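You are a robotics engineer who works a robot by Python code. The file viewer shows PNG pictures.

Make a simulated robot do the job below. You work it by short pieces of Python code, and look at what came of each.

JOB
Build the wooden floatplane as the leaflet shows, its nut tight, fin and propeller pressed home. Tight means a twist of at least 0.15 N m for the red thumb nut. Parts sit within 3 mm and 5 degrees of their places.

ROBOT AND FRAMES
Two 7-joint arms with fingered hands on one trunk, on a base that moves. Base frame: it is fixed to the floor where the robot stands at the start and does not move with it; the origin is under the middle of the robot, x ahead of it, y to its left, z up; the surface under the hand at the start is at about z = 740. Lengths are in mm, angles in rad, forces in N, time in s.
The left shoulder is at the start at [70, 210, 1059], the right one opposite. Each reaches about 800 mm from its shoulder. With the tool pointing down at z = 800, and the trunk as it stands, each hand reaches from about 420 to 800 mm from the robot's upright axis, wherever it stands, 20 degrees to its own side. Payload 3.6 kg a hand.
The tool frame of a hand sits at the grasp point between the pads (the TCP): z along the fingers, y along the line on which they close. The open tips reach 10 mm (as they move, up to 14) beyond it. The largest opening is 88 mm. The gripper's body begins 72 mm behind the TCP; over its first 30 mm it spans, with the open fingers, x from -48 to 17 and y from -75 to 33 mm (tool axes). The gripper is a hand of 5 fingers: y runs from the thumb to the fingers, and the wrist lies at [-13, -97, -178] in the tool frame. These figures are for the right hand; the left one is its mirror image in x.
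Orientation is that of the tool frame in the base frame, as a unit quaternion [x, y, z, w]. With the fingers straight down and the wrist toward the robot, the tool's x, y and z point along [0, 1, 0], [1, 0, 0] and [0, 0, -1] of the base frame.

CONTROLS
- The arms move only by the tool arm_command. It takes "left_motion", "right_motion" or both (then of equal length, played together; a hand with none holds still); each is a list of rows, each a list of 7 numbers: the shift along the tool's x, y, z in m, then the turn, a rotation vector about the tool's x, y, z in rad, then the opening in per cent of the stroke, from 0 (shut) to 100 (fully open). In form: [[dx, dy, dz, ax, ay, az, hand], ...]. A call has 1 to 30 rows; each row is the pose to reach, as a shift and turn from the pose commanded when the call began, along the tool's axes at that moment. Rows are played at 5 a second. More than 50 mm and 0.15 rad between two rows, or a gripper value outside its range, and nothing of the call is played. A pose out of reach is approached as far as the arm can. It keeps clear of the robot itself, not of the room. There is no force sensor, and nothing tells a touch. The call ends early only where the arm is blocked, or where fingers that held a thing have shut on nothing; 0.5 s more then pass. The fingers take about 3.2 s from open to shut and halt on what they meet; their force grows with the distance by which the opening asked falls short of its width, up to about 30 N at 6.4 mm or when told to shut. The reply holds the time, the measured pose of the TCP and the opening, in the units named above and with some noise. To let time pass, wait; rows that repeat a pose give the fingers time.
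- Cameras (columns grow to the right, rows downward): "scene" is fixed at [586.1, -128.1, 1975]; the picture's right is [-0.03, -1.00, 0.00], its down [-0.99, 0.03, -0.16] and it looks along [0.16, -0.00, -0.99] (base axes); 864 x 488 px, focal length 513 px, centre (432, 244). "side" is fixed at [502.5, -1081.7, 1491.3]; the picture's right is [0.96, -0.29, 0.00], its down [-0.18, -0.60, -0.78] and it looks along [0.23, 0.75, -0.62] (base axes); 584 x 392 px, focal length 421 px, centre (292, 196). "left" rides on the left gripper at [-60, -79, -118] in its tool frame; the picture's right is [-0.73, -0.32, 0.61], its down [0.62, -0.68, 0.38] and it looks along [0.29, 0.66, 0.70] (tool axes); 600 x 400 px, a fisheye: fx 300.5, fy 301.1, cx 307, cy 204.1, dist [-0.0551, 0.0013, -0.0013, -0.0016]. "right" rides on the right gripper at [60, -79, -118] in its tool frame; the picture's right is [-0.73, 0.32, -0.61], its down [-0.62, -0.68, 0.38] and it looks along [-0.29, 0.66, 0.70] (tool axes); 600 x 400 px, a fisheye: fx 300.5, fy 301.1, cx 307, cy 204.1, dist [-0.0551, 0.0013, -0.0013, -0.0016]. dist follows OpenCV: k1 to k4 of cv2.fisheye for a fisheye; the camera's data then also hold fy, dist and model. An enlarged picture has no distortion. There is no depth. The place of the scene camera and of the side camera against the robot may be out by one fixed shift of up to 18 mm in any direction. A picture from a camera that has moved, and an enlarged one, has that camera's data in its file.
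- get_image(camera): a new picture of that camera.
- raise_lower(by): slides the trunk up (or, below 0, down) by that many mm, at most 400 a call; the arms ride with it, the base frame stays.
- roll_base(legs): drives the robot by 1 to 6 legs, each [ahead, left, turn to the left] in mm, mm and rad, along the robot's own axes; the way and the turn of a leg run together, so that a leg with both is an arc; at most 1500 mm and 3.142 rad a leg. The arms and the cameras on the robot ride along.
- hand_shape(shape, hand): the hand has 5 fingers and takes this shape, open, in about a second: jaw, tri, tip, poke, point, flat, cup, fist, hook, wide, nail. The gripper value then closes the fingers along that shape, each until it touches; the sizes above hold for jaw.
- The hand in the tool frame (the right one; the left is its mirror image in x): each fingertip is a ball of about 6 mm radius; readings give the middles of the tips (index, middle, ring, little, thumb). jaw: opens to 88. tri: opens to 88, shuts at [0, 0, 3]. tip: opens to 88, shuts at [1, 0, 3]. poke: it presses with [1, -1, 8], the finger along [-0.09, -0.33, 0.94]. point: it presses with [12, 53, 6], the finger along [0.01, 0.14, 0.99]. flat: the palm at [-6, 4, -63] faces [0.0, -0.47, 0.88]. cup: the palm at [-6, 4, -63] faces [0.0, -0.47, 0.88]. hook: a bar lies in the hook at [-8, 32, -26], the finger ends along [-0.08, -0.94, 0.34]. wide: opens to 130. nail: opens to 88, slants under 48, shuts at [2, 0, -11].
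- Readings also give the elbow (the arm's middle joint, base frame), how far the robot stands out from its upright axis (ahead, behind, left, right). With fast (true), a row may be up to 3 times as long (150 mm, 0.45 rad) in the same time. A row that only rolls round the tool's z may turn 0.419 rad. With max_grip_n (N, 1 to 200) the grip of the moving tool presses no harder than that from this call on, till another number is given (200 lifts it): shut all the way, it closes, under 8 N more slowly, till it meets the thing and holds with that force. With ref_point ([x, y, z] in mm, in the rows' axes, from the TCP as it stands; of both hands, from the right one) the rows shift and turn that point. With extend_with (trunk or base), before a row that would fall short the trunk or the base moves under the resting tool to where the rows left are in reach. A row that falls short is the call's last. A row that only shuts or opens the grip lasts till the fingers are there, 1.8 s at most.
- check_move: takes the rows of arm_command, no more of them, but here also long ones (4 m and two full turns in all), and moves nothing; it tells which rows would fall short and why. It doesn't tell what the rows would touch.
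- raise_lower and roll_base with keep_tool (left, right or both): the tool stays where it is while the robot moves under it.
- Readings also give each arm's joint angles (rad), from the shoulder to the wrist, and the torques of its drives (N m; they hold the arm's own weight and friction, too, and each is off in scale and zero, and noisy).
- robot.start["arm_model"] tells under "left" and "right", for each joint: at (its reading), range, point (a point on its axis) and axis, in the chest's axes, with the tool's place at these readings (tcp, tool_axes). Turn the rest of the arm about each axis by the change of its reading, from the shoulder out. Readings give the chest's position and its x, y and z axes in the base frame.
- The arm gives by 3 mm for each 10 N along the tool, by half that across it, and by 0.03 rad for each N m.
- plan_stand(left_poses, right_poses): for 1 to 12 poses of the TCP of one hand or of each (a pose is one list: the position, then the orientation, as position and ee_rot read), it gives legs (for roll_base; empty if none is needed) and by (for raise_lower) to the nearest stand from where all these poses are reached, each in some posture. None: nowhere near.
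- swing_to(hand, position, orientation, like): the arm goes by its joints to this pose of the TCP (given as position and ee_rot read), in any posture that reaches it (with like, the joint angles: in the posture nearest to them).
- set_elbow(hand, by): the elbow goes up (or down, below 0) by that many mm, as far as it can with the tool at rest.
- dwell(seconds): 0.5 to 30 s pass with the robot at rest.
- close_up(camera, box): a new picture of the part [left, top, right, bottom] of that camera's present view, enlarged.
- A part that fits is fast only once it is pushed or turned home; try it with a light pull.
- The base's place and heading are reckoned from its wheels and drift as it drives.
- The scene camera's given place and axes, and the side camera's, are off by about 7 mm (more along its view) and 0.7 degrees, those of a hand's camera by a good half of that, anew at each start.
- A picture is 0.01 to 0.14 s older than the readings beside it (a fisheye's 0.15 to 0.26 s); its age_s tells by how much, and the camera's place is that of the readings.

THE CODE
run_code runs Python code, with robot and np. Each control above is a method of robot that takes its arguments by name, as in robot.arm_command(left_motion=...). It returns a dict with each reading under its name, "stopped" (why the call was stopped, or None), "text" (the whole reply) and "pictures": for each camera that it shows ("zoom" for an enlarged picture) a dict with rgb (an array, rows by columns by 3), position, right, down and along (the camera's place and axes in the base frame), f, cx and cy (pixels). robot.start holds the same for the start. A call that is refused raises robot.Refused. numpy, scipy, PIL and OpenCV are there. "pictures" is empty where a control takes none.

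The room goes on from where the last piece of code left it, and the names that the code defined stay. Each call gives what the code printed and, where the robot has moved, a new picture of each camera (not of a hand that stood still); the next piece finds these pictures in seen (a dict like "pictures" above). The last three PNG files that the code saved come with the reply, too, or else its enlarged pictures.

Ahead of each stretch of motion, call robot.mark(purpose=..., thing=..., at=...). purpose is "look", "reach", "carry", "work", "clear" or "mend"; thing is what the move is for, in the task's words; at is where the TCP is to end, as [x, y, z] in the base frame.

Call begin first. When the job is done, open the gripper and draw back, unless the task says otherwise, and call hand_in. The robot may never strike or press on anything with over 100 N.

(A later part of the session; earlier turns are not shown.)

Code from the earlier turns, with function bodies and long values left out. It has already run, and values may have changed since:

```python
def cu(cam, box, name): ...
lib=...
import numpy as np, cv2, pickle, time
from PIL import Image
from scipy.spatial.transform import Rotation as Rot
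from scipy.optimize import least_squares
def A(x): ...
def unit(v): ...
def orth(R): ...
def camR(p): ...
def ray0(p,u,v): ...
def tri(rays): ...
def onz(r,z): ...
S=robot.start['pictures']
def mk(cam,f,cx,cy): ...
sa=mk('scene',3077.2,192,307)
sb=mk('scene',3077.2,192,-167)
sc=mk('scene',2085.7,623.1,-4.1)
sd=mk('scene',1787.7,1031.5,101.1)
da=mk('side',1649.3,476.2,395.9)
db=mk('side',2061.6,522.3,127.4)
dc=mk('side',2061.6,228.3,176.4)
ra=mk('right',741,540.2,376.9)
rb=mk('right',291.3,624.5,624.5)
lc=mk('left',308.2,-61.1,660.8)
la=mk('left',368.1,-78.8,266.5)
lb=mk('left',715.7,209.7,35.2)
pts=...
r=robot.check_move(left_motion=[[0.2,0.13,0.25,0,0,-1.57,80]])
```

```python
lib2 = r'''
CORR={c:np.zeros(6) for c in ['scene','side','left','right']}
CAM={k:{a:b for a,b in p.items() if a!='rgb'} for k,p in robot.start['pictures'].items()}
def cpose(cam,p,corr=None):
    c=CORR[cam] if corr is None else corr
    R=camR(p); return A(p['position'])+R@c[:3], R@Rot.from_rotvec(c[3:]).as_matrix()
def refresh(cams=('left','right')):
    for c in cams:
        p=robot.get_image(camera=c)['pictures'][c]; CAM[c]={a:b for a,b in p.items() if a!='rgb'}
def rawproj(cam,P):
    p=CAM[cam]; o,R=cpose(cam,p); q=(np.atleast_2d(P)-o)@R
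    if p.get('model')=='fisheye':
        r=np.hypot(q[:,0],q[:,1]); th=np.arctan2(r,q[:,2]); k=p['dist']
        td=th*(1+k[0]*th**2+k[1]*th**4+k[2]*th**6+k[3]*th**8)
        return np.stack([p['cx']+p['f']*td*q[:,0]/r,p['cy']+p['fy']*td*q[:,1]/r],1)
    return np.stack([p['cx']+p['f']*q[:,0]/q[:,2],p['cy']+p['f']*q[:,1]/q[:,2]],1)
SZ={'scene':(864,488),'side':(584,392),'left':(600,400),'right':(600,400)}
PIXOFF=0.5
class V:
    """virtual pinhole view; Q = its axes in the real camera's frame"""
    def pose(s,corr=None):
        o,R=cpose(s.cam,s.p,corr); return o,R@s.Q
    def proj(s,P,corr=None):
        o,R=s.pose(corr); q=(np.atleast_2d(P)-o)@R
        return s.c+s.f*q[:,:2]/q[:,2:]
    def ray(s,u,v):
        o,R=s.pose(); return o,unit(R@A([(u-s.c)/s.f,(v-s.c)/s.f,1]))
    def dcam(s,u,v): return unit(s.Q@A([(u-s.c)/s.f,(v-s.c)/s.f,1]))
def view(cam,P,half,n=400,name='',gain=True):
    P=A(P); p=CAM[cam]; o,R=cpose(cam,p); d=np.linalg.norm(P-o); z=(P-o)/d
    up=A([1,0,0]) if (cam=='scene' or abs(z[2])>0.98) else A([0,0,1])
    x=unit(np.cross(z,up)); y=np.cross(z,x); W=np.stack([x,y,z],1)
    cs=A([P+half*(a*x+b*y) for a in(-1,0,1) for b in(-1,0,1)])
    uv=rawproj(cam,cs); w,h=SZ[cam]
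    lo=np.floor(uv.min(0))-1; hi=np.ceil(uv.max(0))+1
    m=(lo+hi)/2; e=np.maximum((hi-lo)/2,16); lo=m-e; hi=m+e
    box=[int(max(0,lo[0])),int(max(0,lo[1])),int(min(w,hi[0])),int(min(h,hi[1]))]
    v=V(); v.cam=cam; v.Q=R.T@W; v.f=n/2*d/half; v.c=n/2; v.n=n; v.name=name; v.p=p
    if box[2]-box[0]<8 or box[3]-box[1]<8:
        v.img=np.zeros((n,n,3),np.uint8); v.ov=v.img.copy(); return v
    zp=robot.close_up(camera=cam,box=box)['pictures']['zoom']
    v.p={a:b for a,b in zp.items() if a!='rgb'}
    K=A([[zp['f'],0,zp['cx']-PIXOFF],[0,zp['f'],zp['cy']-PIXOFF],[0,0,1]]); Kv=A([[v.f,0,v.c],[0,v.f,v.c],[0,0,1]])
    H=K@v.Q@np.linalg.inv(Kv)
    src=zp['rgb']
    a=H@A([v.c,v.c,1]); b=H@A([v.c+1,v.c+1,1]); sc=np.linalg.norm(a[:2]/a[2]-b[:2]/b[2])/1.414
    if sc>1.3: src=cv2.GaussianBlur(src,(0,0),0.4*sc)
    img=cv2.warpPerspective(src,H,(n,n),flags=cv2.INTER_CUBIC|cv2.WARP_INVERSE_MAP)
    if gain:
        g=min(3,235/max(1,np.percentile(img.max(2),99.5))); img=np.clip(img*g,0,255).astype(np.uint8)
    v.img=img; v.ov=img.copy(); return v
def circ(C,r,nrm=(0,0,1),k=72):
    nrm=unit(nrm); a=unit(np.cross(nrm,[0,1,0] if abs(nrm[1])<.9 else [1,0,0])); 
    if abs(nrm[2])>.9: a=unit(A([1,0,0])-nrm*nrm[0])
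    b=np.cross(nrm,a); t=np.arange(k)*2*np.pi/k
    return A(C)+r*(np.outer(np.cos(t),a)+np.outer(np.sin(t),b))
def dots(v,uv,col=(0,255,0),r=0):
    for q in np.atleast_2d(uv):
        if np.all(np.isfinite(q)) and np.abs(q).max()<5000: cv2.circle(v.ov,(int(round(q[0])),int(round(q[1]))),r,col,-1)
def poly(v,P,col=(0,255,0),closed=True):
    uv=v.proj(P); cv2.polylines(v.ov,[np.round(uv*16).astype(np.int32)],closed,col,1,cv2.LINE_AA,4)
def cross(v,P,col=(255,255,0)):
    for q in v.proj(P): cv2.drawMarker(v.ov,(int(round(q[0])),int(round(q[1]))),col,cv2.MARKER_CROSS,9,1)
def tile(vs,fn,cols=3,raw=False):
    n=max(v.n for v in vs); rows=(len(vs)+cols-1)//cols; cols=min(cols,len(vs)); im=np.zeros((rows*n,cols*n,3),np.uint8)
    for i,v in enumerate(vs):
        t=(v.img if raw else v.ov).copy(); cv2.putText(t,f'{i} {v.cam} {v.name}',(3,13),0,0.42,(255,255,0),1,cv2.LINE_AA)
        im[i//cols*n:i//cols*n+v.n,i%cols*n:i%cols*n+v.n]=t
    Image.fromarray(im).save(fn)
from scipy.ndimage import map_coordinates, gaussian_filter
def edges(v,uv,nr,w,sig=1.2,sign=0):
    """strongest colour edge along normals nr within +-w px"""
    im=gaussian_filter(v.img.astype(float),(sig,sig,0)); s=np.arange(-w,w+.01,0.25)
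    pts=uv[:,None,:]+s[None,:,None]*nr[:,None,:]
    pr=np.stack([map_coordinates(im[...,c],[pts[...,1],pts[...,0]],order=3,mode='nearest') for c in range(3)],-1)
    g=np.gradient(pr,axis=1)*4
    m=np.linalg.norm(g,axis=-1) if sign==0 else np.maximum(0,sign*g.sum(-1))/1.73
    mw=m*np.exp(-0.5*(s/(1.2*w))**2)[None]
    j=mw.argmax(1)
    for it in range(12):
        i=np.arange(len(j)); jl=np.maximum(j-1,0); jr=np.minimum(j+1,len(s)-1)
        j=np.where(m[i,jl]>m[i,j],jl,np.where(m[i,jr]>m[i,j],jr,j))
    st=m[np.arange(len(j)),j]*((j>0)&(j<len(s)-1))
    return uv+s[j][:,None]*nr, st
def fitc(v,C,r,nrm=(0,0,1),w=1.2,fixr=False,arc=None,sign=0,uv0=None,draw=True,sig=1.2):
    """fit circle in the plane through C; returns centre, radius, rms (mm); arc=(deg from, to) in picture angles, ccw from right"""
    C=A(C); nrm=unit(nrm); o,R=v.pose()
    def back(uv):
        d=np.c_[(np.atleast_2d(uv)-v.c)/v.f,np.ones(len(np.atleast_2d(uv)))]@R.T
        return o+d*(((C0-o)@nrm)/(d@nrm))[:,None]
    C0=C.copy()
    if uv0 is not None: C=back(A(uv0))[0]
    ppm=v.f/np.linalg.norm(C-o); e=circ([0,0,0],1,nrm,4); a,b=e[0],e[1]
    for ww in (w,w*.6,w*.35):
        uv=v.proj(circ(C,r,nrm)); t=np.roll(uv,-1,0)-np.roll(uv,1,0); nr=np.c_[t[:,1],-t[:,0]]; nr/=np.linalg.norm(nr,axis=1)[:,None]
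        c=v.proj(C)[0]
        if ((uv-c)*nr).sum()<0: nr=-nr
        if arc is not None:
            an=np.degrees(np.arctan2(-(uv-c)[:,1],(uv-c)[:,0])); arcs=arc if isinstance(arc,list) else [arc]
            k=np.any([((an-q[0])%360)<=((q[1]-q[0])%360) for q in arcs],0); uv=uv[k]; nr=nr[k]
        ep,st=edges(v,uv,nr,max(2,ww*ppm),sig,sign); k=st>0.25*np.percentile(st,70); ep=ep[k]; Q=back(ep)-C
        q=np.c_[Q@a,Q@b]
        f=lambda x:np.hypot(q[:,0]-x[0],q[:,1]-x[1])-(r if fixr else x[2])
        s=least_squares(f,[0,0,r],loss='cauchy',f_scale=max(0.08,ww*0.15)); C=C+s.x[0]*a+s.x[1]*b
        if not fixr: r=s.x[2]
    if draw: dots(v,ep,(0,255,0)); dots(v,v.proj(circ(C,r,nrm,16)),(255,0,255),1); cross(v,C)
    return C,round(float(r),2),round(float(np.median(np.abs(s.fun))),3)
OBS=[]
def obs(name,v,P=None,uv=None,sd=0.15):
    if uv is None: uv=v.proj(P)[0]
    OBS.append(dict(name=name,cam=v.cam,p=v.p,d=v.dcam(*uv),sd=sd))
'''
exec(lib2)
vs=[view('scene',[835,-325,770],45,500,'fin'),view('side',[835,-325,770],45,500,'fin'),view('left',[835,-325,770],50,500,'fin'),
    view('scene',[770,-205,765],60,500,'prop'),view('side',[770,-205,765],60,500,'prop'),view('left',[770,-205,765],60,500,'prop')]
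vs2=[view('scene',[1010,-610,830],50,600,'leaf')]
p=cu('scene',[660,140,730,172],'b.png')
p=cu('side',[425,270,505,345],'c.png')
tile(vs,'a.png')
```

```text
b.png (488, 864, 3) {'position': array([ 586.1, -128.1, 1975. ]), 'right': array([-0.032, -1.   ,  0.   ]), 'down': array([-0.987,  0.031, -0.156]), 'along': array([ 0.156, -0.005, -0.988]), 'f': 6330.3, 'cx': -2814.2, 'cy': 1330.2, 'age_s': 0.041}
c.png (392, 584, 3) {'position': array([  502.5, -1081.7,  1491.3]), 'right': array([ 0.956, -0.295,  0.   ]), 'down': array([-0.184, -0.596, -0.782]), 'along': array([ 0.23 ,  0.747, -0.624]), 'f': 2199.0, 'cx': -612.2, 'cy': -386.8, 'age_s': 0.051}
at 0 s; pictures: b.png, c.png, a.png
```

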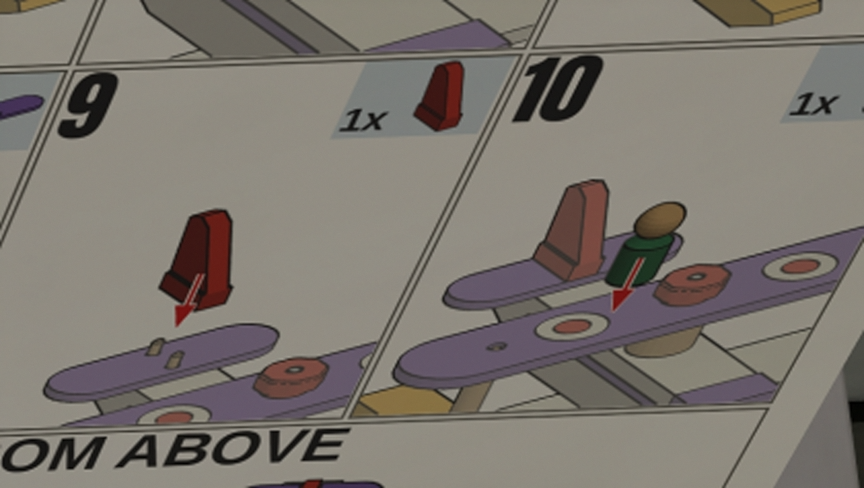

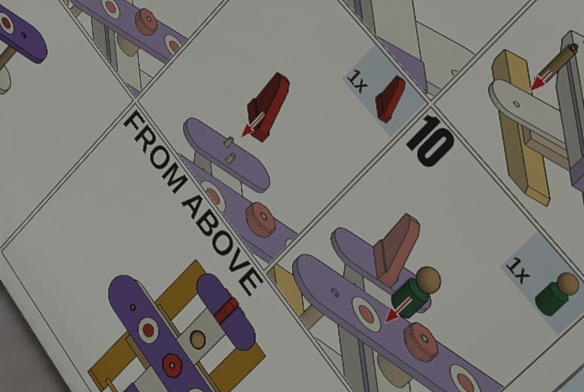

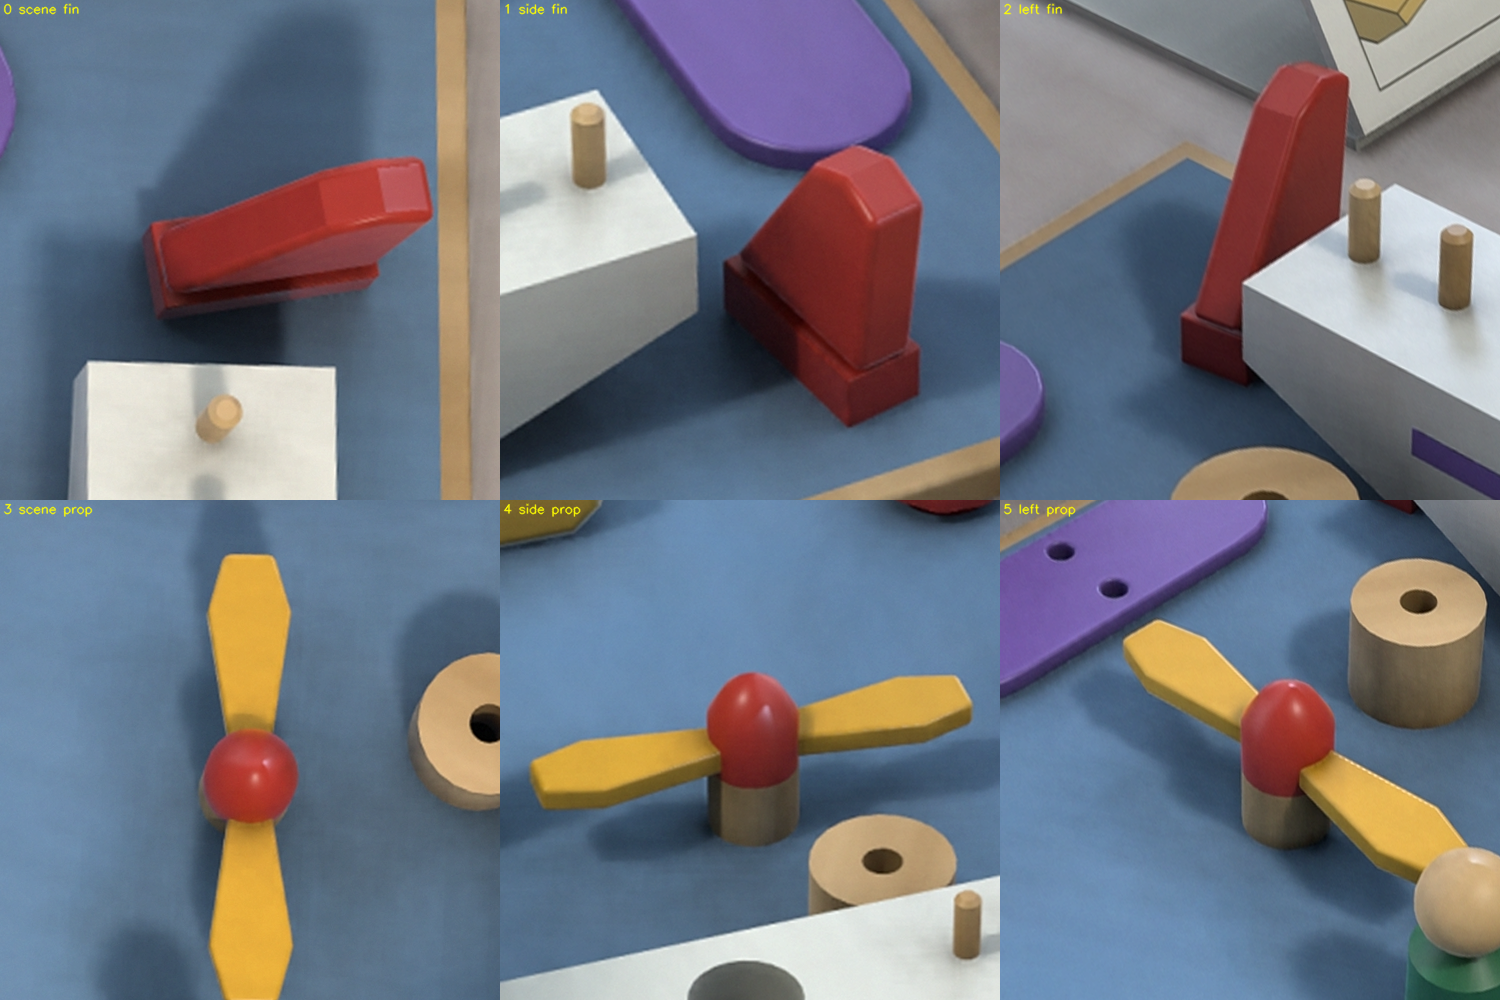

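```python
lib3=r'''
PT={}
def bundle(obsl=None,extra=None,verbose=True,fix=()):
    ob=OBS if obsl is None else obsl
    cnt={}
    for o in ob: cnt.setdefault(o['name'],[]).append(o)
    names=[n for n in cnt if len(cnt[n])>=2]; ob=[o for o in ob if o['name'] in names]
    cams=['scene','side','left','right']
    X0=[]
    for n in names:
        rs=[]
        for o in cnt[n]:
            c,R=cpose(o['cam'],o['p']); rs.append((c,R@o['d']))
        X0.append(tri(rs)[0])
    ci=np.array([cams.index(o['cam']) for o in ob]); pi=np.array([names.index(o['name']) for o in ob])
    Rg=A([camR(o['p']) for o in ob]); og=A([o['p']['position'] for o in ob]); D=A([o['d'] for o in ob]); sd=A([o['sd'] for o in ob])
    e1=np.cross(D,[0,1,0]); e1/=np.linalg.norm(e1,axis=1)[:,None]; e2=np.cross(D,e1)
    pri=A([[14,14,14,.012,.012,.012]]*2+[[4,4,4,.007,.007,.007]]*2)
    def res(x,raw=False):
        c=x[:24].reshape(4,6); X=x[24:].reshape(-1,3)
        q=np.einsum('nji,nj->ni',Rg,X[pi]-og)-c[ci,:3]
        q=np.einsum('nji,nj->ni',Rot.from_rotvec(c[:,3:]).as_matrix()[ci],q)
        r=np.c_[(q*e1).sum(1),(q*e2).sum(1)]
        if raw: return r
        r=(r/sd[:,None]).ravel(); r=np.sign(r)*np.sqrt(9*np.log1p(r*r/9))
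        ex=[] if extra is None else extra(dict(zip(names,X)))
        return np.r_[r,(c/pri).ravel(),ex]
    x0=np.r_[np.concatenate([CORR[c] for c in cams]),np.ravel(X0)]
    s=least_squares(res,x0,x_scale=np.r_[pri.ravel(),np.ones(len(x0)-24)*5])
    sg=np.sqrt(np.diag(np.linalg.inv(s.jac.T@s.jac)))
    for i,c in enumerate(cams):
        CORR[c]=s.x[6*i:6*i+6]
        if verbose: print(c,CORR[c][:3].round(2),(CORR[c][3:]*1000).round(1),'+-',sg[6*i:6*i+3].round(2),(sg[6*i+3:6*i+6]*1000).round(1))
    r=np.linalg.norm(res(s.x,True),axis=1)
    for i,n in enumerate(names):
        PT[n]=s.x[24+3*i:27+3*i]
        if verbose is True or (verbose and n in verbose): print(f'{n:10s}',PT[n].round(2),sg[24+3*i:27+3*i].round(1),' '.join(f"{ob[j]['cam'][:2]}{r[j]:.2f}" for j in np.where(pi==i)[0]))
    if verbose: print('median res',np.median(r).round(3),'max',r.max().round(2),ob[r.argmax()]['name'],ob[r.argmax()]['cam'])
'''
exec(lib3)
OBS.clear()
for n,o in pts.items():
    for (p,u,v_),cam in zip(o,['scene','side','right','left']):
        OBS.append(dict(name=n,cam=cam,p={a:b for a,b in p.items() if a!='rgb'},d=unit([(u-p['cx'])/p['f'],(v_-p['cy'])/p['f'],1]),sd=0.3))
bundle()
```

```text
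scene [ 3.95  3.37 11.92] [  1.7   0.3 -13.6] +- [4.97 5.51 7.4 ] [4.8 4.6 4.1]
side [-6.08 -4.92  4.56] [-1.5 -1.9 -1.3] +- [5.7  5.61 8.84] [4.2 4.2 4.3]
left [ 1.52 -2.77  2.83] [ 3.9 -1.3 -0.2] +- [3.02 2.98 3.03] [4.2 4.2 4. ]
right [-0.43 -0.17 -4.25] [-0.9 -5.3  1.1] +- [2.81 2.98 2.79] [4.2 4.1 4. ]
nut        [847.83 -92.33 767.6 ] [5.1 3.6 5.2] sc0.15 si0.29 ri0.18 le0.44
tp1        [ 850.59 -226.51  758.94] [5.1 3.7 5.3] sc0.26 si0.24 ri0.14 le13.89
tp2        [ 872.16 -225.7   758.85] [5.3 3.8 5.3] sc0.10 si0.07 ri0.10 le15.97
spacer     [ 775.18 -263.8   780.93] [4.6 3.7 5. ] sc0.23 si0.39 ri0.20 le0.42
fus_bolt   [ 669.11 -318.25  796.03] [4.  3.7 4.8] sc0.10 si0.29 ri0.59 le0.43
fus_dow    [ 690.86 -317.82  795.99] [4.1 3.7 4.8] sc0.12 si0.26 ri0.23 le0.29
cockpit    [ 726.25 -317.18  796.31] [4.3 3.8 4.9] sc0.20 si0.06 ri0.28 le0.49
pin1       [ 776.65 -315.75  810.93] [4.6 3.8 4.8] sc0.09 si0.15 ri0.32 le0.11
pin2       [ 798.34 -315.44  810.56] [4.7 3.8 4.9] sc0.04 si0.31 ri0.97 le0.41
strutA     [ 538.23 -211.65  840.46] [3.3 3.2 4.4] sc0.09 si0.09 ri0.06 le0.08
strutB     [ 617.08 -210.31  840.5 ] [3.6 3.2 4.4] sc0.38 si0.31 ri0.40 le0.58
bolt       [628.65  -7.1  898.01] [3.5 3.3 4.1] sc0.42 si0.75 ri0.23 le0.60
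dowel      [650.41  -7.06 825.58] [3.8 3.4 4.6] sc0.13 si0.28 ri0.11 le0.23
uw_c       [678.85 218.88 772.23] [4.2 4.8 5.3] sc0.05 si0.12 ri0.15 le0.07
uw_f       [777.77 220.55 772.33] [4.8 4.9 5.4] sc0.12 si0.12 ri0.10 le0.15
lw_c       [684.64 301.67 771.62] [4.4 5.4 5.5] sc0.08 si0.27 ri0.27
lw_d       [684.14 323.68 771.57] [4.4 5.6 5.5] sc0.30 si0.16 ri0.30
lw_f       [783.39 303.29 772.32] [5.  5.5 5.6] sc0.05 si0.32 ri0.35
lw_n       [585.95 299.63 771.79] [4.  5.3 5.4] sc0.28 si0.51 ri0.82
median res 0.236 max 15.97 tp2 left
at 0 s; pictures: none, as the robot has not moved
```

```python
for o in OBS:
    if o['cam']=='left' and o['name'] in('tp1','tp2'): o['name']='tp1' if o['name']=='tp2' else 'tp2'
bundle(verbose=False)
RAD=dict(nut=4,tp1=3.6,tp2=3.6,spacer=4.6,fus_bolt=4.6,fus_dow=4.6,cockpit=12.5,uw_c=4.6,uw_f=4.2,lw_c=4.8,lw_d=4.8,lw_f=4.6,lw_n=4.6)
OLD=list(OBS); OBS.clear()
VS={}
for cam in ['scene','side','right','left']:
    vs=[]
    for n,r in RAD.items():
        if cam=='left' and n.startswith('lw'): continue
        v=view(cam,PT[n],16 if n=='cockpit' else 9,170,n)
        C,rr,e=fitc(v,PT[n],r,w=1.0,sig=2.5); v.name+=f' {rr} {e}'; vs.append(v); obs(n,v,C,sd=0.1)
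    VS[cam]=vs
tile(VS['scene']+VS['side'],'a.png',7); tile(VS['right']+VS['left'],'b.png',7)
OBS+= [o for o in OLD if o['name'] not in RAD]
bundle()
```

```text
scene [ 7.5   0.54 10.  ] [  0.4  -2.4 -12.2] +- [4.39 5.04 7.39] [4.3 4.1 4. ]
side [-2.67 -4.54  3.28] [-2.2 -3.6  1.5] +- [5.6  5.47 8.72] [4.  4.  4.2]
left [ 1.44 -1.33  2.72] [ 7.5 -2.7 -2.2] +- [3.   2.97 3.02] [4.1 4.1 4. ]
right [ 0.2  -0.38 -3.86] [-2.7 -6.   1. ] +- [2.8  2.96 2.78] [4.1 4.  3.9]
nut        [849.73 -92.73 765.83] [5.1 3.6 5.2] sc0.01 si0.01 ri0.02 le0.03
tp1        [ 852.05 -227.35  756.51] [5.1 3.7 5.2] sc0.04 si0.03 ri0.01 le0.01
tp2        [ 873.85 -226.44  756.51] [5.3 3.8 5.3] sc0.02 si0.04 ri0.01 le0.06
spacer     [ 776.33 -264.66  779.03] [4.6 3.7 5. ] sc0.04 si0.05 ri0.00 le0.08
fus_bolt   [ 670.02 -319.21  794.91] [4.  3.7 4.8] sc0.02 si0.05 ri0.07 le0.02
fus_dow    [ 691.87 -318.81  794.87] [4.1 3.7 4.8] sc0.02 si0.05 ri0.07 le0.04
cockpit    [ 727.6  -318.18  794.89] [4.3 3.8 4.8] sc0.02 si0.03 ri0.05 le0.01
uw_c       [680.45 220.   770.18] [4.2 4.7 5.2] sc0.04 si0.05 ri0.06 le0.04
uw_f       [779.66 221.72 770.28] [4.8 4.8 5.3] sc0.06 si0.04 ri0.02 le0.02
lw_c       [686.26 303.43 769.56] [4.4 5.3 5.3] sc0.02 si0.06 ri0.05
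lw_d       [685.83 325.27 769.59] [4.4 5.5 5.3] sc0.01 si0.02 ri0.01
lw_f       [785.5  305.17 769.66] [4.9 5.4 5.4] sc0.08 si0.17 ri0.08
lw_n       [587.03 301.71 769.57] [3.9 5.2 5.2] sc0.02 si0.07 ri0.05
pin1       [ 777.94 -316.78  809.83] [4.6 3.8 4.8] sc0.27 si0.11 ri0.70 le1.03
pin2       [ 799.7  -316.47  809.27] [4.7 3.8 4.8] sc0.11 si0.31 ri1.32 le1.62
strutA     [ 538.94 -212.12  839.59] [3.3 3.2 4.3] sc0.18 si0.59 ri0.28 le0.44
strutB     [ 618.14 -210.89  839.47] [3.6 3.2 4.4] sc0.43 si0.62 ri0.70 le0.95
bolt       [630.    -7.04 896.68] [3.5 3.3 4. ] sc0.33 si0.43 ri0.37 le0.23
dowel      [651.74  -6.93 824.13] [3.8 3.4 4.6] sc0.22 si0.58 ri0.26 le0.32
median res 0.053 max 1.62 pin2 left
at 0 s; pictures: a.png, b.png
```

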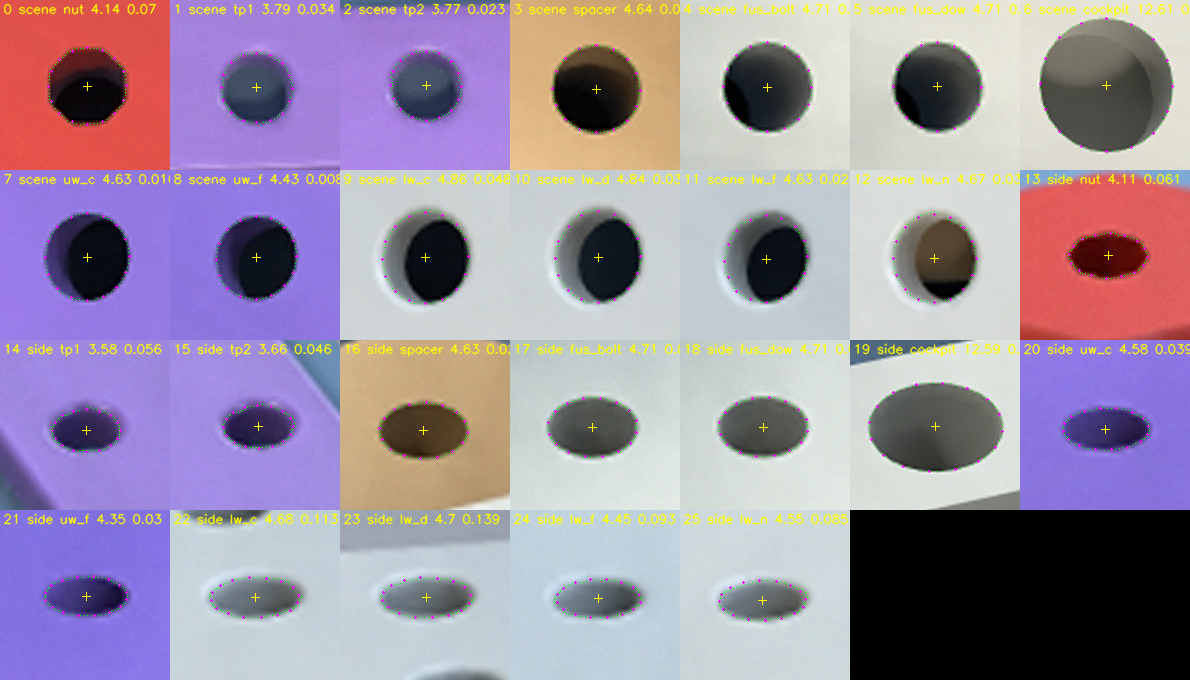

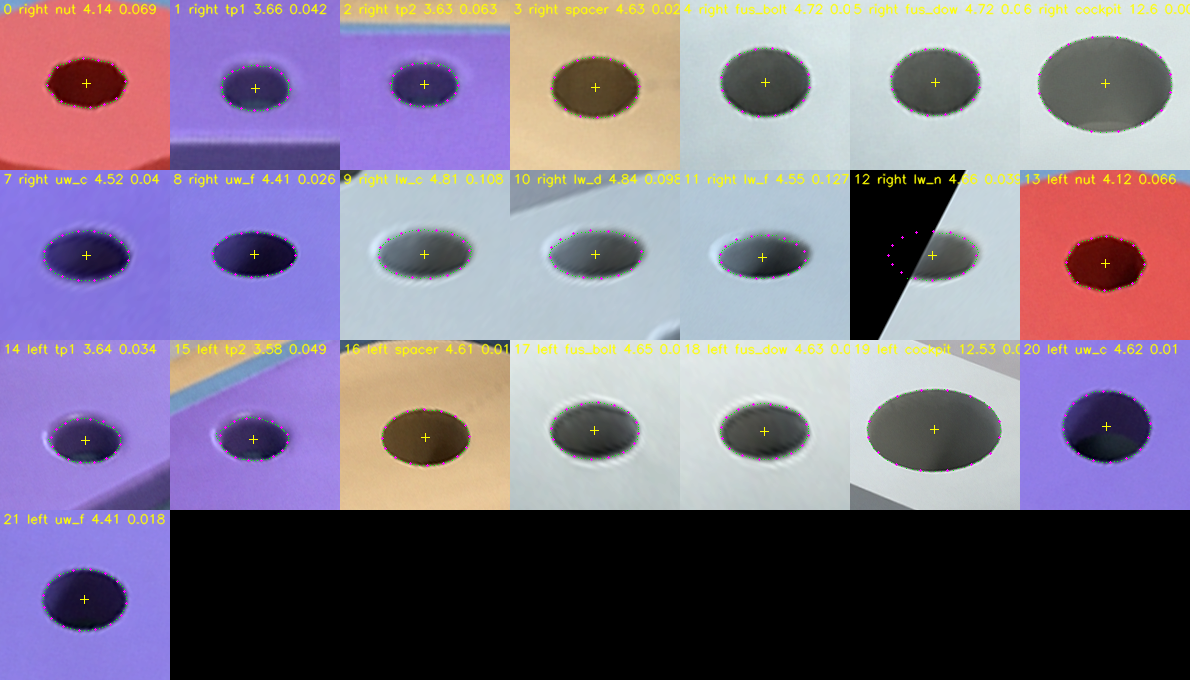

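```python
lib4=r'''
AM=robot.start['arm_model']
def fk(h,q,chest=None,full=False):
    m=AM[h]; R=np.eye(3); t=np.zeros(3); P=[]; AX=[]
    for i in range(7):
        p=A(m['point'][i]); a=unit(m['axis'][i]); P.append(R@p+t); AX.append(R@a)
        Ri=Rot.from_rotvec(a*(q[i]-m['at'][i])).as_matrix(); t=t+R@(p-Ri@p); R=R@Ri
    c=A(ST['chest position']) if chest is None else A(chest)
    pos=R@A(m['tcp'])+t+c; Rt=R@orth(A(m['tool_axes']).T)
    return (pos,Rt,A(P)+c,A(AX)) if full else (pos,Rt)
R0=A([[0,1,0],[1,0,0],[0,0,-1]])
def RT(yaw=0,pitch=0,roll=0):
    """yaw about base z (deg) of tool y from +x; then pitch about tool x; roll about tool y"""
    return Rot.from_euler('z',yaw,degrees=True).as_matrix()@R0@Rot.from_euler('XY',[pitch,roll],degrees=True).as_matrix()
def ik(h,P,R,q0=None,chest=None,wm=0.0):
    rg=A(AM[h]['range']); q0=A(ST[h+'_joint angles'] if q0 is None else q0); q0=np.clip(q0,rg[:,0]+.011,rg[:,1]-.011)
    mid=rg.mean(1); hw=(rg[:,1]-rg[:,0])/2
    def f(q):
        p,r=fk(h,q,chest); return np.r_[p-P,300*Rot.from_matrix(r@R.T).as_rotvec(),0.3*(q-q0),wm*((q-mid)/hw)**6]
    s=least_squares(f,q0,bounds=(rg[:,0]+.01,rg[:,1]-.01),max_nfev=60)
    return s.x,float(np.linalg.norm(s.fun[:6])),float(np.min(np.minimum(s.x-rg[:,0],rg[:,1]-s.x)))
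def pose7(P,R): return [float(x) for x in np.r_[P,Rot.from_matrix(R).as_quat()]]
'''
ST=dict(robot.start)
exec(lib4)
print(fk('left',ST['left_joint angles']))
tasks=[('left','lw pick',[657,310,765],RT(90)),('left','lw hi',[635,25,910],RT(0)),('left','lw lo',[635,25,795],RT(0)),
('left','uw pick',[650,220,765],RT(90)),('left','uw pick-',[710,220,765],RT(-90)),
('right','fus pick',[700,-320,780],RT(90)),('right','fus pick-',[700,-320,780],RT(-90)),('right','fus hi',[660,-7,940],RT(90)),('right','fus lo',[660,-7,830],RT(90)),
('right','spacer',[777,-265,770],RT(20)),('right','spacer hi',[630,-7,925],RT(30)),
('right','strutA',[539,-212,820],RT(20)),('right','strut pl',[630,93,860],RT(30)),
('right','nut',[850,-93,757],RT(20)),('right','nut+120',[630,-7,895],RT(120)),('right','nut-30',[630,-7,895],RT(-30)),('right','nut-60',[630,-7,895],RT(-60)),
('right','tail',[865,-250,752],RT(0)),('right','tail pl',[750,-30,860],RT(0)),('right','fin',[835,-325,785],RT(10)),('right','fin pl',[750,-7,900],RT(90)),
('right','prop',[765,-208,772],RT(90))]
for ch in ([2,0,1058],[100,0,1058],[150,0,1058],[100,0,1160],[150,0,1160],[150,0,1250]):
    print('chest',ch)
    out=[]
    for h,n,P,R in tasks:
        q,e,m=ik(h,A(P),R,chest=ch,wm=2); out.append(f'{n}:{"OK %.2f"%m if e<0.5 else "NO %.0f"%e}')
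    print('  ',' | '.join(out))
p=cu('side',[0,60,300,392],'a.png'); p=cu('scene',[250,350,560,488],'b.png')
```

```text
(array([ 555.024,  111.93 , 1029.263]), array([[-0.001,  1.   ,  0.003],
       [ 1.   ,  0.001,  0.   ],
       [ 0.   ,  0.003, -1.   ]]))
chest [2, 0, 1058]
   lw pick:OK 0.03 | lw hi:OK 0.35 | lw lo:OK 0.38 | uw pick:OK 0.01 | uw pick-:NO 59 | fus pick:NO 134 | fus pick-:NO 123 | fus hi:NO 122 | fus lo:NO 147 | spacer:NO 124 | spacer hi:NO 75 | strutA:OK 0.18 | strut pl:NO 163 | nut:NO 236 | nut+120:NO 147 | nut-30:NO 137 | nut-60:NO 175 | tail:NO 205 | tail pl:NO 164 | fin:NO 157 | fin pl:NO 193 | prop:NO 183
chest [100, 0, 1058]
   lw pick:OK 0.07 | lw hi:OK 0.31 | lw lo:OK 0.30 | uw pick:OK 0.05 | uw pick-:OK 0.17 | fus pick:NO 67 | fus pick-:NO 56 | fus hi:NO 59 | fus lo:NO 86 | spacer:NO 47 | spacer hi:NO 29 | strutA:OK 0.20 | strut pl:NO 125 | nut:NO 164 | nut+120:NO 86 | nut-30:NO 103 | nut-60:NO 146 | tail:NO 126 | tail pl:NO 106 | fin:NO 75 | fin pl:NO 123 | prop:NO 110
chest [150, 0, 1058]
   lw pick:OK 0.03 | lw hi:OK 0.30 | lw lo:OK 0.26 | uw pick:OK 0.03 | uw pick-:OK 0.29 | fus pick:NO 35 | fus pick-:NO 26 | fus hi:NO 31 | fus lo:NO 60 | spacer:NO 10 | spacer hi:NO 13 | strutA:OK 0.02 | strut pl:NO 113 | nut:NO 130 | nut+120:NO 59 | nut-30:NO 93 | nut-60:NO 139 | tail:NO 88 | tail pl:NO 81 | fin:NO 35 | fin pl:NO 90 | prop:NO 76
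chest [100, 0, 1160]
   lw pick:OK 0.11 | lw hi:OK 0.30 | lw lo:OK 0.30 | uw pick:OK 0.09 | uw pick-:NO 4 | fus pick:NO 14 | fus pick-:NO 113 | fus hi:NO 83 | fus lo:NO 134 | spacer:NO 114 | spacer hi:NO 60 | strutA:OK 0.03 | strut pl:NO 166 | nut:NO 222 | nut+120:NO 117 | nut-30:NO 133 | nut-60:NO 167 | tail:NO 188 | tail pl:NO 146 | fin:NO 135 | fin pl:NO 153 | prop:NO 166
chest [150, 0, 1160]
   lw pick:OK 0.10 | lw hi:OK 0.27 | lw lo:OK 0.24 | uw pick:OK 0.10 | uw pick-:OK 0.32 | fus pick:OK 0.18 | fus pick-:NO 86 | fus hi:NO 57 | fus lo:NO 111 | spacer:NO 84 | spacer hi:NO 45 | strutA:OK 0.06 | strut pl:NO 154 | nut:NO 191 | nut+120:NO 92 | nut-30:NO 123 | nut-60:NO 155 | tail:NO 155 | tail pl:NO 123 | fin:NO 100 | fin pl:NO 122 | prop:NO 136
chest [150, 0, 1250]
   lw pick:OK 0.15 | lw hi:OK 0.24 | lw lo:OK 0.27 | uw pick:OK 0.11 | uw pick-:OK 0.22 | fus pick:NO 9 | fus pick-:NO 152 | fus hi:NO 99 | fus lo:NO 170 | spacer:NO 158 | spacer hi:NO 122 | strutA:OK 0.41 | strut pl:NO 204 | nut:NO 257 | nut+120:NO 139 | nut-30:NO 165 | nut-60:NO 193 | tail:NO 223 | tail pl:NO 175 | fin:NO 13 | fin pl:NO 167 | prop:NO 200
a.png (392, 584, 3) {'position': array([  502.5, -1081.7,  1491.3]), 'right': array([ 0.956, -0.295,  0.   ]), 'down': array([-0.184, -0.596, -0.782]), 'along': array([ 0.23 ,  0.747, -0.624]), 'f': 496.8, 'cx': 344.8, 'cy': 160.6, 'age_s': 0.051}
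b.png (488, 864, 3) {'position': array([ 586.1, -128.1, 1975. ]), 'right': array([-0.032, -1.   ,  0.   ]), 'down': array([-0.987,  0.031, -0.156]), 'along': array([ 0.156, -0.005, -0.988]), 'f': 1429.4, 'cx': 507.3, 'cy': -192.1, 'age_s': 0.041}
at 0 s; pictures: a.png, b.png
```

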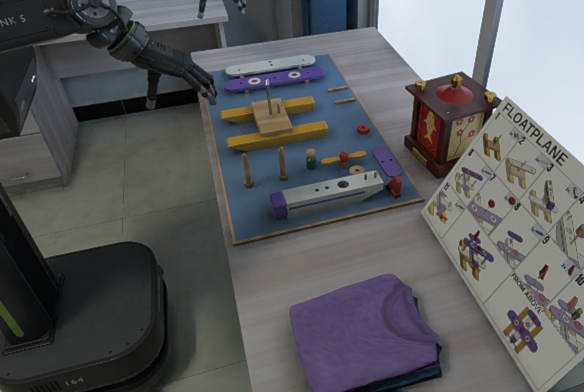

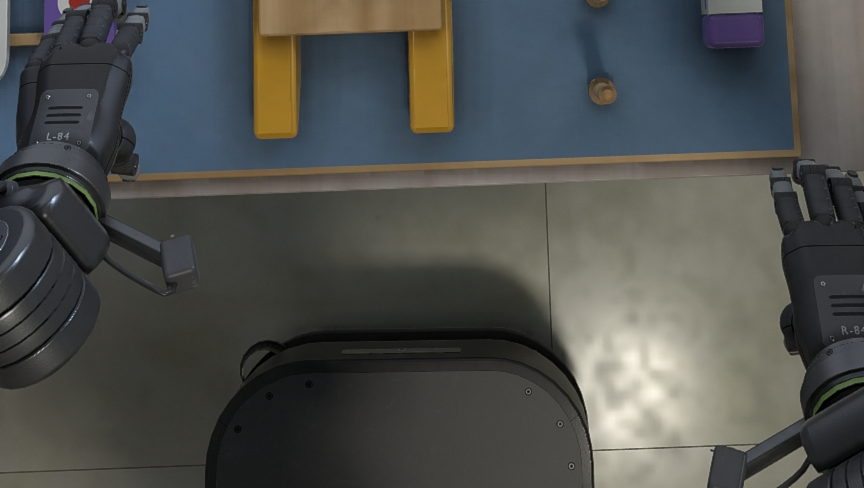

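```python
qn=A([1.3,0.6,-1.2,1.4,1.0,-0.7,0.8])
for ch in ([2,0,1058],[100,0,1058],[150,0,1058],[100,0,1160],[150,0,1160],[150,0,1250],[130,-40,1160],[180,0,1160]):
    print('chest',ch)
    out=[]
    for h,n,P,R in tasks:
        q,e,m=ik(h,A(P),R,q0=qn,chest=ch,wm=2); out.append(f'{n}:{"OK %.2f"%m if e<0.5 else "NO %.0f"%e}')
    print('  ',' | '.join(out))
def rayc(cam,p,u,v):
    o,R=cpose(cam,p); return o,unit(R@A([(u-p['cx'])/p['f'],(v-p['cy'])/p['f'],1]))
pb=mk('scene',1429.4,507.3,-192.1); pa=mk('side',496.8,344.8,160.6)
print('desk edge',onz(rayc('scene',pb,430,187),745),'base front',onz(rayc('scene',pb,400,331),100),onz(rayc('scene',pb,400,358),280))
print('base top corner',onz(rayc('side',pa,155,290),280),onz(rayc('side',pa,165,320),50))
```

```text
chest [2, 0, 1058]
   lw pick:OK 0.03 | lw hi:OK 0.34 | lw lo:OK 0.37 | uw pick:OK 0.01 | uw pick-:NO 59 | fus pick:NO 68 | fus pick-:NO 21 | fus hi:NO 12 | fus lo:NO 11 | spacer:NO 33 | spacer hi:OK 0.44 | strutA:OK 0.48 | strut pl:OK 0.46 | nut:NO 96 | nut+120:NO 37 | nut-30:OK 0.20 | nut-60:OK 0.01 | tail:NO 100 | tail pl:NO 6 | fin:NO 82 | fin pl:NO 83 | prop:NO 101
chest [100, 0, 1058]
   lw pick:OK 0.07 | lw hi:OK 0.31 | lw lo:OK 0.29 | uw pick:OK 0.05 | uw pick-:OK 0.17 | fus pick:OK 0.01 | fus pick-:OK 0.06 | fus hi:OK 0.28 | fus lo:OK 0.37 | spacer:OK 0.58 | spacer hi:OK 0.42 | strutA:OK 0.20 | strut pl:OK 0.42 | nut:NO 10 | nut+120:OK 0.11 | nut-30:OK 0.22 | nut-60:OK 0.09 | tail:NO 14 | tail pl:OK 0.36 | fin:OK 0.28 | fin pl:NO 3 | prop:NO 22
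chest [150, 0, 1058]
   lw pick:OK 0.04 | lw hi:OK 0.30 | lw lo:OK 0.26 | uw pick:OK 0.03 | uw pick-:OK 0.28 | fus pick:OK 0.16 | fus pick-:OK 0.06 | fus hi:OK 0.35 | fus lo:OK 0.43 | spacer:OK 0.60 | spacer hi:OK 0.40 | strutA:OK 0.02 | strut pl:OK 0.40 | nut:OK 0.58 | nut+120:OK 0.21 | nut-30:OK 0.24 | nut-60:OK 0.13 | tail:OK 0.58 | tail pl:OK 0.34 | fin:OK 0.57 | fin pl:OK 0.25 | prop:OK 0.16
chest [100, 0, 1160]
   lw pick:OK 0.11 | lw hi:OK 0.30 | lw lo:OK 0.30 | uw pick:OK 0.09 | uw pick-:NO 4 | fus pick:NO 14 | fus pick-:OK 0.11 | fus hi:OK 0.37 | fus lo:OK 0.42 | spacer:OK 0.73 | spacer hi:OK 0.43 | strutA:OK 0.34 | strut pl:OK 0.43 | nut:NO 37 | nut+120:OK 0.20 | nut-30:OK 0.21 | nut-60:OK 0.11 | tail:NO 41 | tail pl:OK 0.40 | fin:NO 21 | fin pl:NO 8 | prop:NO 43
chest [150, 0, 1160]
   lw pick:OK 0.10 | lw hi:OK 0.27 | lw lo:OK 0.24 | uw pick:OK 0.09 | uw pick-:OK 0.31 | fus pick:OK 0.19 | fus pick-:OK 0.11 | fus hi:OK 0.42 | fus lo:OK 0.48 | spacer:OK 0.78 | spacer hi:OK 0.39 | strutA:OK 0.18 | strut pl:OK 0.38 | nut:OK 0.44 | nut+120:OK 0.29 | nut-30:OK 0.21 | nut-60:OK 0.13 | tail:OK 0.31 | tail pl:OK 0.35 | fin:OK 0.71 | fin pl:OK 0.32 | prop:NO 4
chest [150, 0, 1250]
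   lw pick:OK 0.14 | lw hi:OK 0.24 | lw lo:OK 0.26 | uw pick:OK 0.11 | uw pick-:OK 0.22 | fus pick:NO 9 | fus pick-:OK 0.16 | fus hi:OK 0.47 | fus lo:OK 0.52 | spacer:OK 0.80 | spacer hi:OK 0.41 | strutA:OK 0.41 | strut pl:OK 0.41 | nut:NO 32 | nut+120:OK 0.33 | nut-30:OK 0.17 | nut-60:OK 0.11 | tail:NO 36 | tail pl:OK 0.40 | fin:NO 13 | fin pl:OK 0.35 | prop:NO 35
chest [130, -40, 1160]
   lw pick:OK 0.11 | lw hi:OK 0.27 | lw lo:OK 0.27 | uw pick:OK 0.10 | uw pick-:OK 0.20 | fus pick:OK 0.20 | fus pick-:OK 0.10 | fus hi:OK 0.41 | fus lo:OK 0.47 | spacer:OK 0.76 | spacer hi:OK 0.40 | strutA:OK 0.23 | strut pl:OK 0.39 | nut:NO 17 | nut+120:OK 0.26 | nut-30:OK 0.19 | nut-60:OK 0.08 | tail:NO 13 | tail pl:OK 0.36 | fin:OK 0.57 | fin pl:OK 0.27 | prop:NO 16
chest [180, 0, 1160]
   lw pick:OK 0.08 | lw hi:OK 0.25 | lw lo:OK 0.20 | uw pick:OK 0.09 | uw pick-:OK 0.36 | fus pick:OK 0.26 | fus pick-:OK 0.10 | fus hi:OK 0.45 | fus lo:OK 0.51 | spacer:OK 0.79 | spacer hi:OK 0.37 | strutA:OK 0.09 | strut pl:OK 0.35 | nut:OK 0.69 | nut+120:OK 0.33 | nut-30:OK 0.20 | nut-60:OK 0.15 | tail:OK 0.75 | tail pl:OK 0.32 | fin:OK 0.75 | fin pl:OK 0.38 | prop:OK 0.26
desk edge [463.042 -68.557 745.   ] base front [223.565   6.213 100.   ] [229.561  -7.264 280.   ]
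base top corner [227.182 -44.755 280.   ] [206.024  15.35   50.   ]
at 0 s; pictures: none, as the robot has not moved
```

```python
def tcp(h): return A(ST[h+'_position']),Rot.from_quat(ST[h+'_ee_rot']).as_matrix()
def tips(h):
    P,R=tcp(h); return P+A(ST[h+'_fingertips'])@R.T
vs=[]
for h in ['left','right']:
    T=tips(h)
    for cam,P,hf in [(h,T[4],20),(h,T[1],35),('side',T.mean(0)+[-30,0,30],90),('scene',T[1],50)]:
        v=view(cam,P,hf,420,h); cross(v,T); vs.append(v)
tile(vs,'a.png',4)
```

```text
at 0 s; pictures: a.png
```

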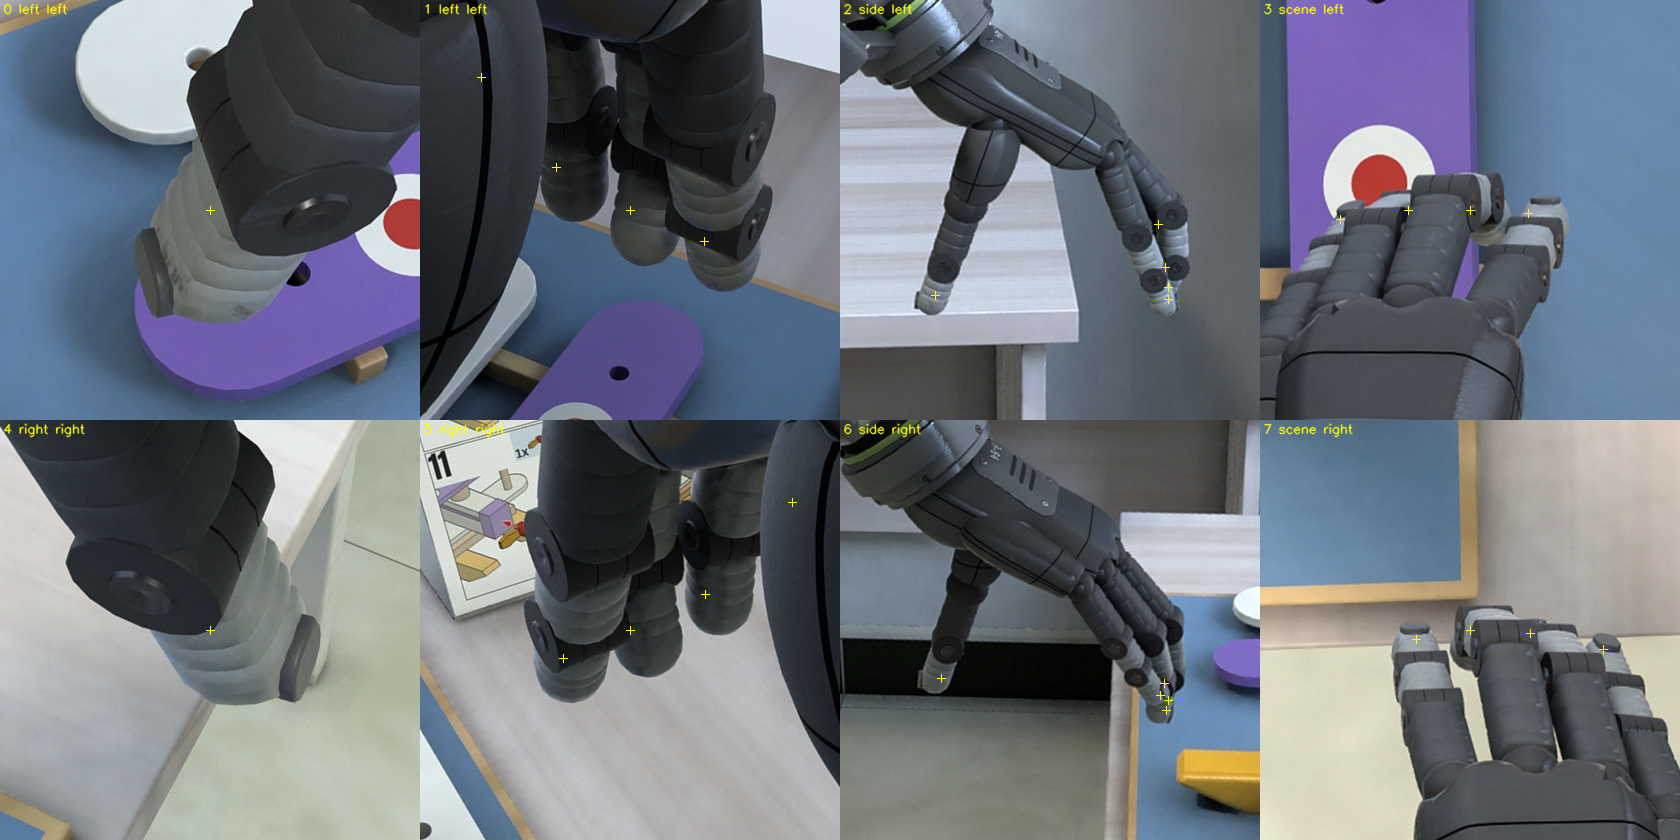

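```python
vs=[]
for n in ['bolt','dowel','strutA','strutB','pin1','pin2']:
    for cam in ['scene','side','left','right']:
        v=view(cam,PT[n],10,220,n); cross(v,PT[n]); vs.append(v)
tile(vs,'a.png',8)
def ortho(cam,C,half,n=700,name=''):
    v=view(cam,C,half*1.3,int(n*1.3)); g=(np.arange(n)-n/2)*2*half/n
    Y,X=np.meshgrid(C[1]-g,C[0]-g); uv=v.proj(np.c_[X.ravel(),Y.ravel(),np.full(X.size,C[2])]).astype(np.float32)
    im=cv2.remap(v.img,uv[:,0].reshape(n,n),uv[:,1].reshape(n,n),cv2.INTER_CUBIC); return im
def scan(v,P,d,w=3):
    """edge along 3D direction d near P: offset in mm"""
    P=A(P); d=unit(d); a=v.proj(P)[0]; b=v.proj(P+d)[0]; L=np.linalg.norm(b-a)
    ep,st=edges(v,a[None],((b-a)/L)[None],w*L); return round(float((ep[0]-a)@(b-a)/L/L),2),round(float(st[0]),1)
c=PT['lw_c']; v=view('scene',c,50,600,'lw'); ey=unit(PT['lw_d']-c)
print('lw +y edge',35+scan(v,c+35*ey,ey)[0],' -y edge',-25+scan(v,c-25*ey,ey)[0])
v2=view('side',c,50,600,'lw'); print('side: lw +y edge',35+scan(v2,c+35*ey,ey)[0],' -y edge',-25+scan(v2,c-25*ey,ey)[0],'thick',7+scan(v2,c-25*ey-[0,0,7],[0,0,-1])[0])
c=PT['uw_c']; v3=view('side',c,50,600,'uw'); print('side: uw +y edge',30+scan(v3,c+30*ey,ey)[0],' -y edge',-30+scan(v3,c-30*ey,ey)[0],'thick',7+scan(v3,c-30*ey-[0,0,7],[0,0,-1])[0])
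v4=view('side',[635,-7,835],80,600,'bolt'); cross(v4,A([[630,-7,z] for z in range(750,900,10)]))
tile([v,v2,v3,v4],'b.png',2)
```

```text
lw +y edge 33.45  -y edge -26.03
side: lw +y edge 33.8  -y edge -24.21 thick 6.05
side: uw +y edge 28.8  -y edge -28.6 thick 7.26
at 0 s; pictures: a.png, b.png
```

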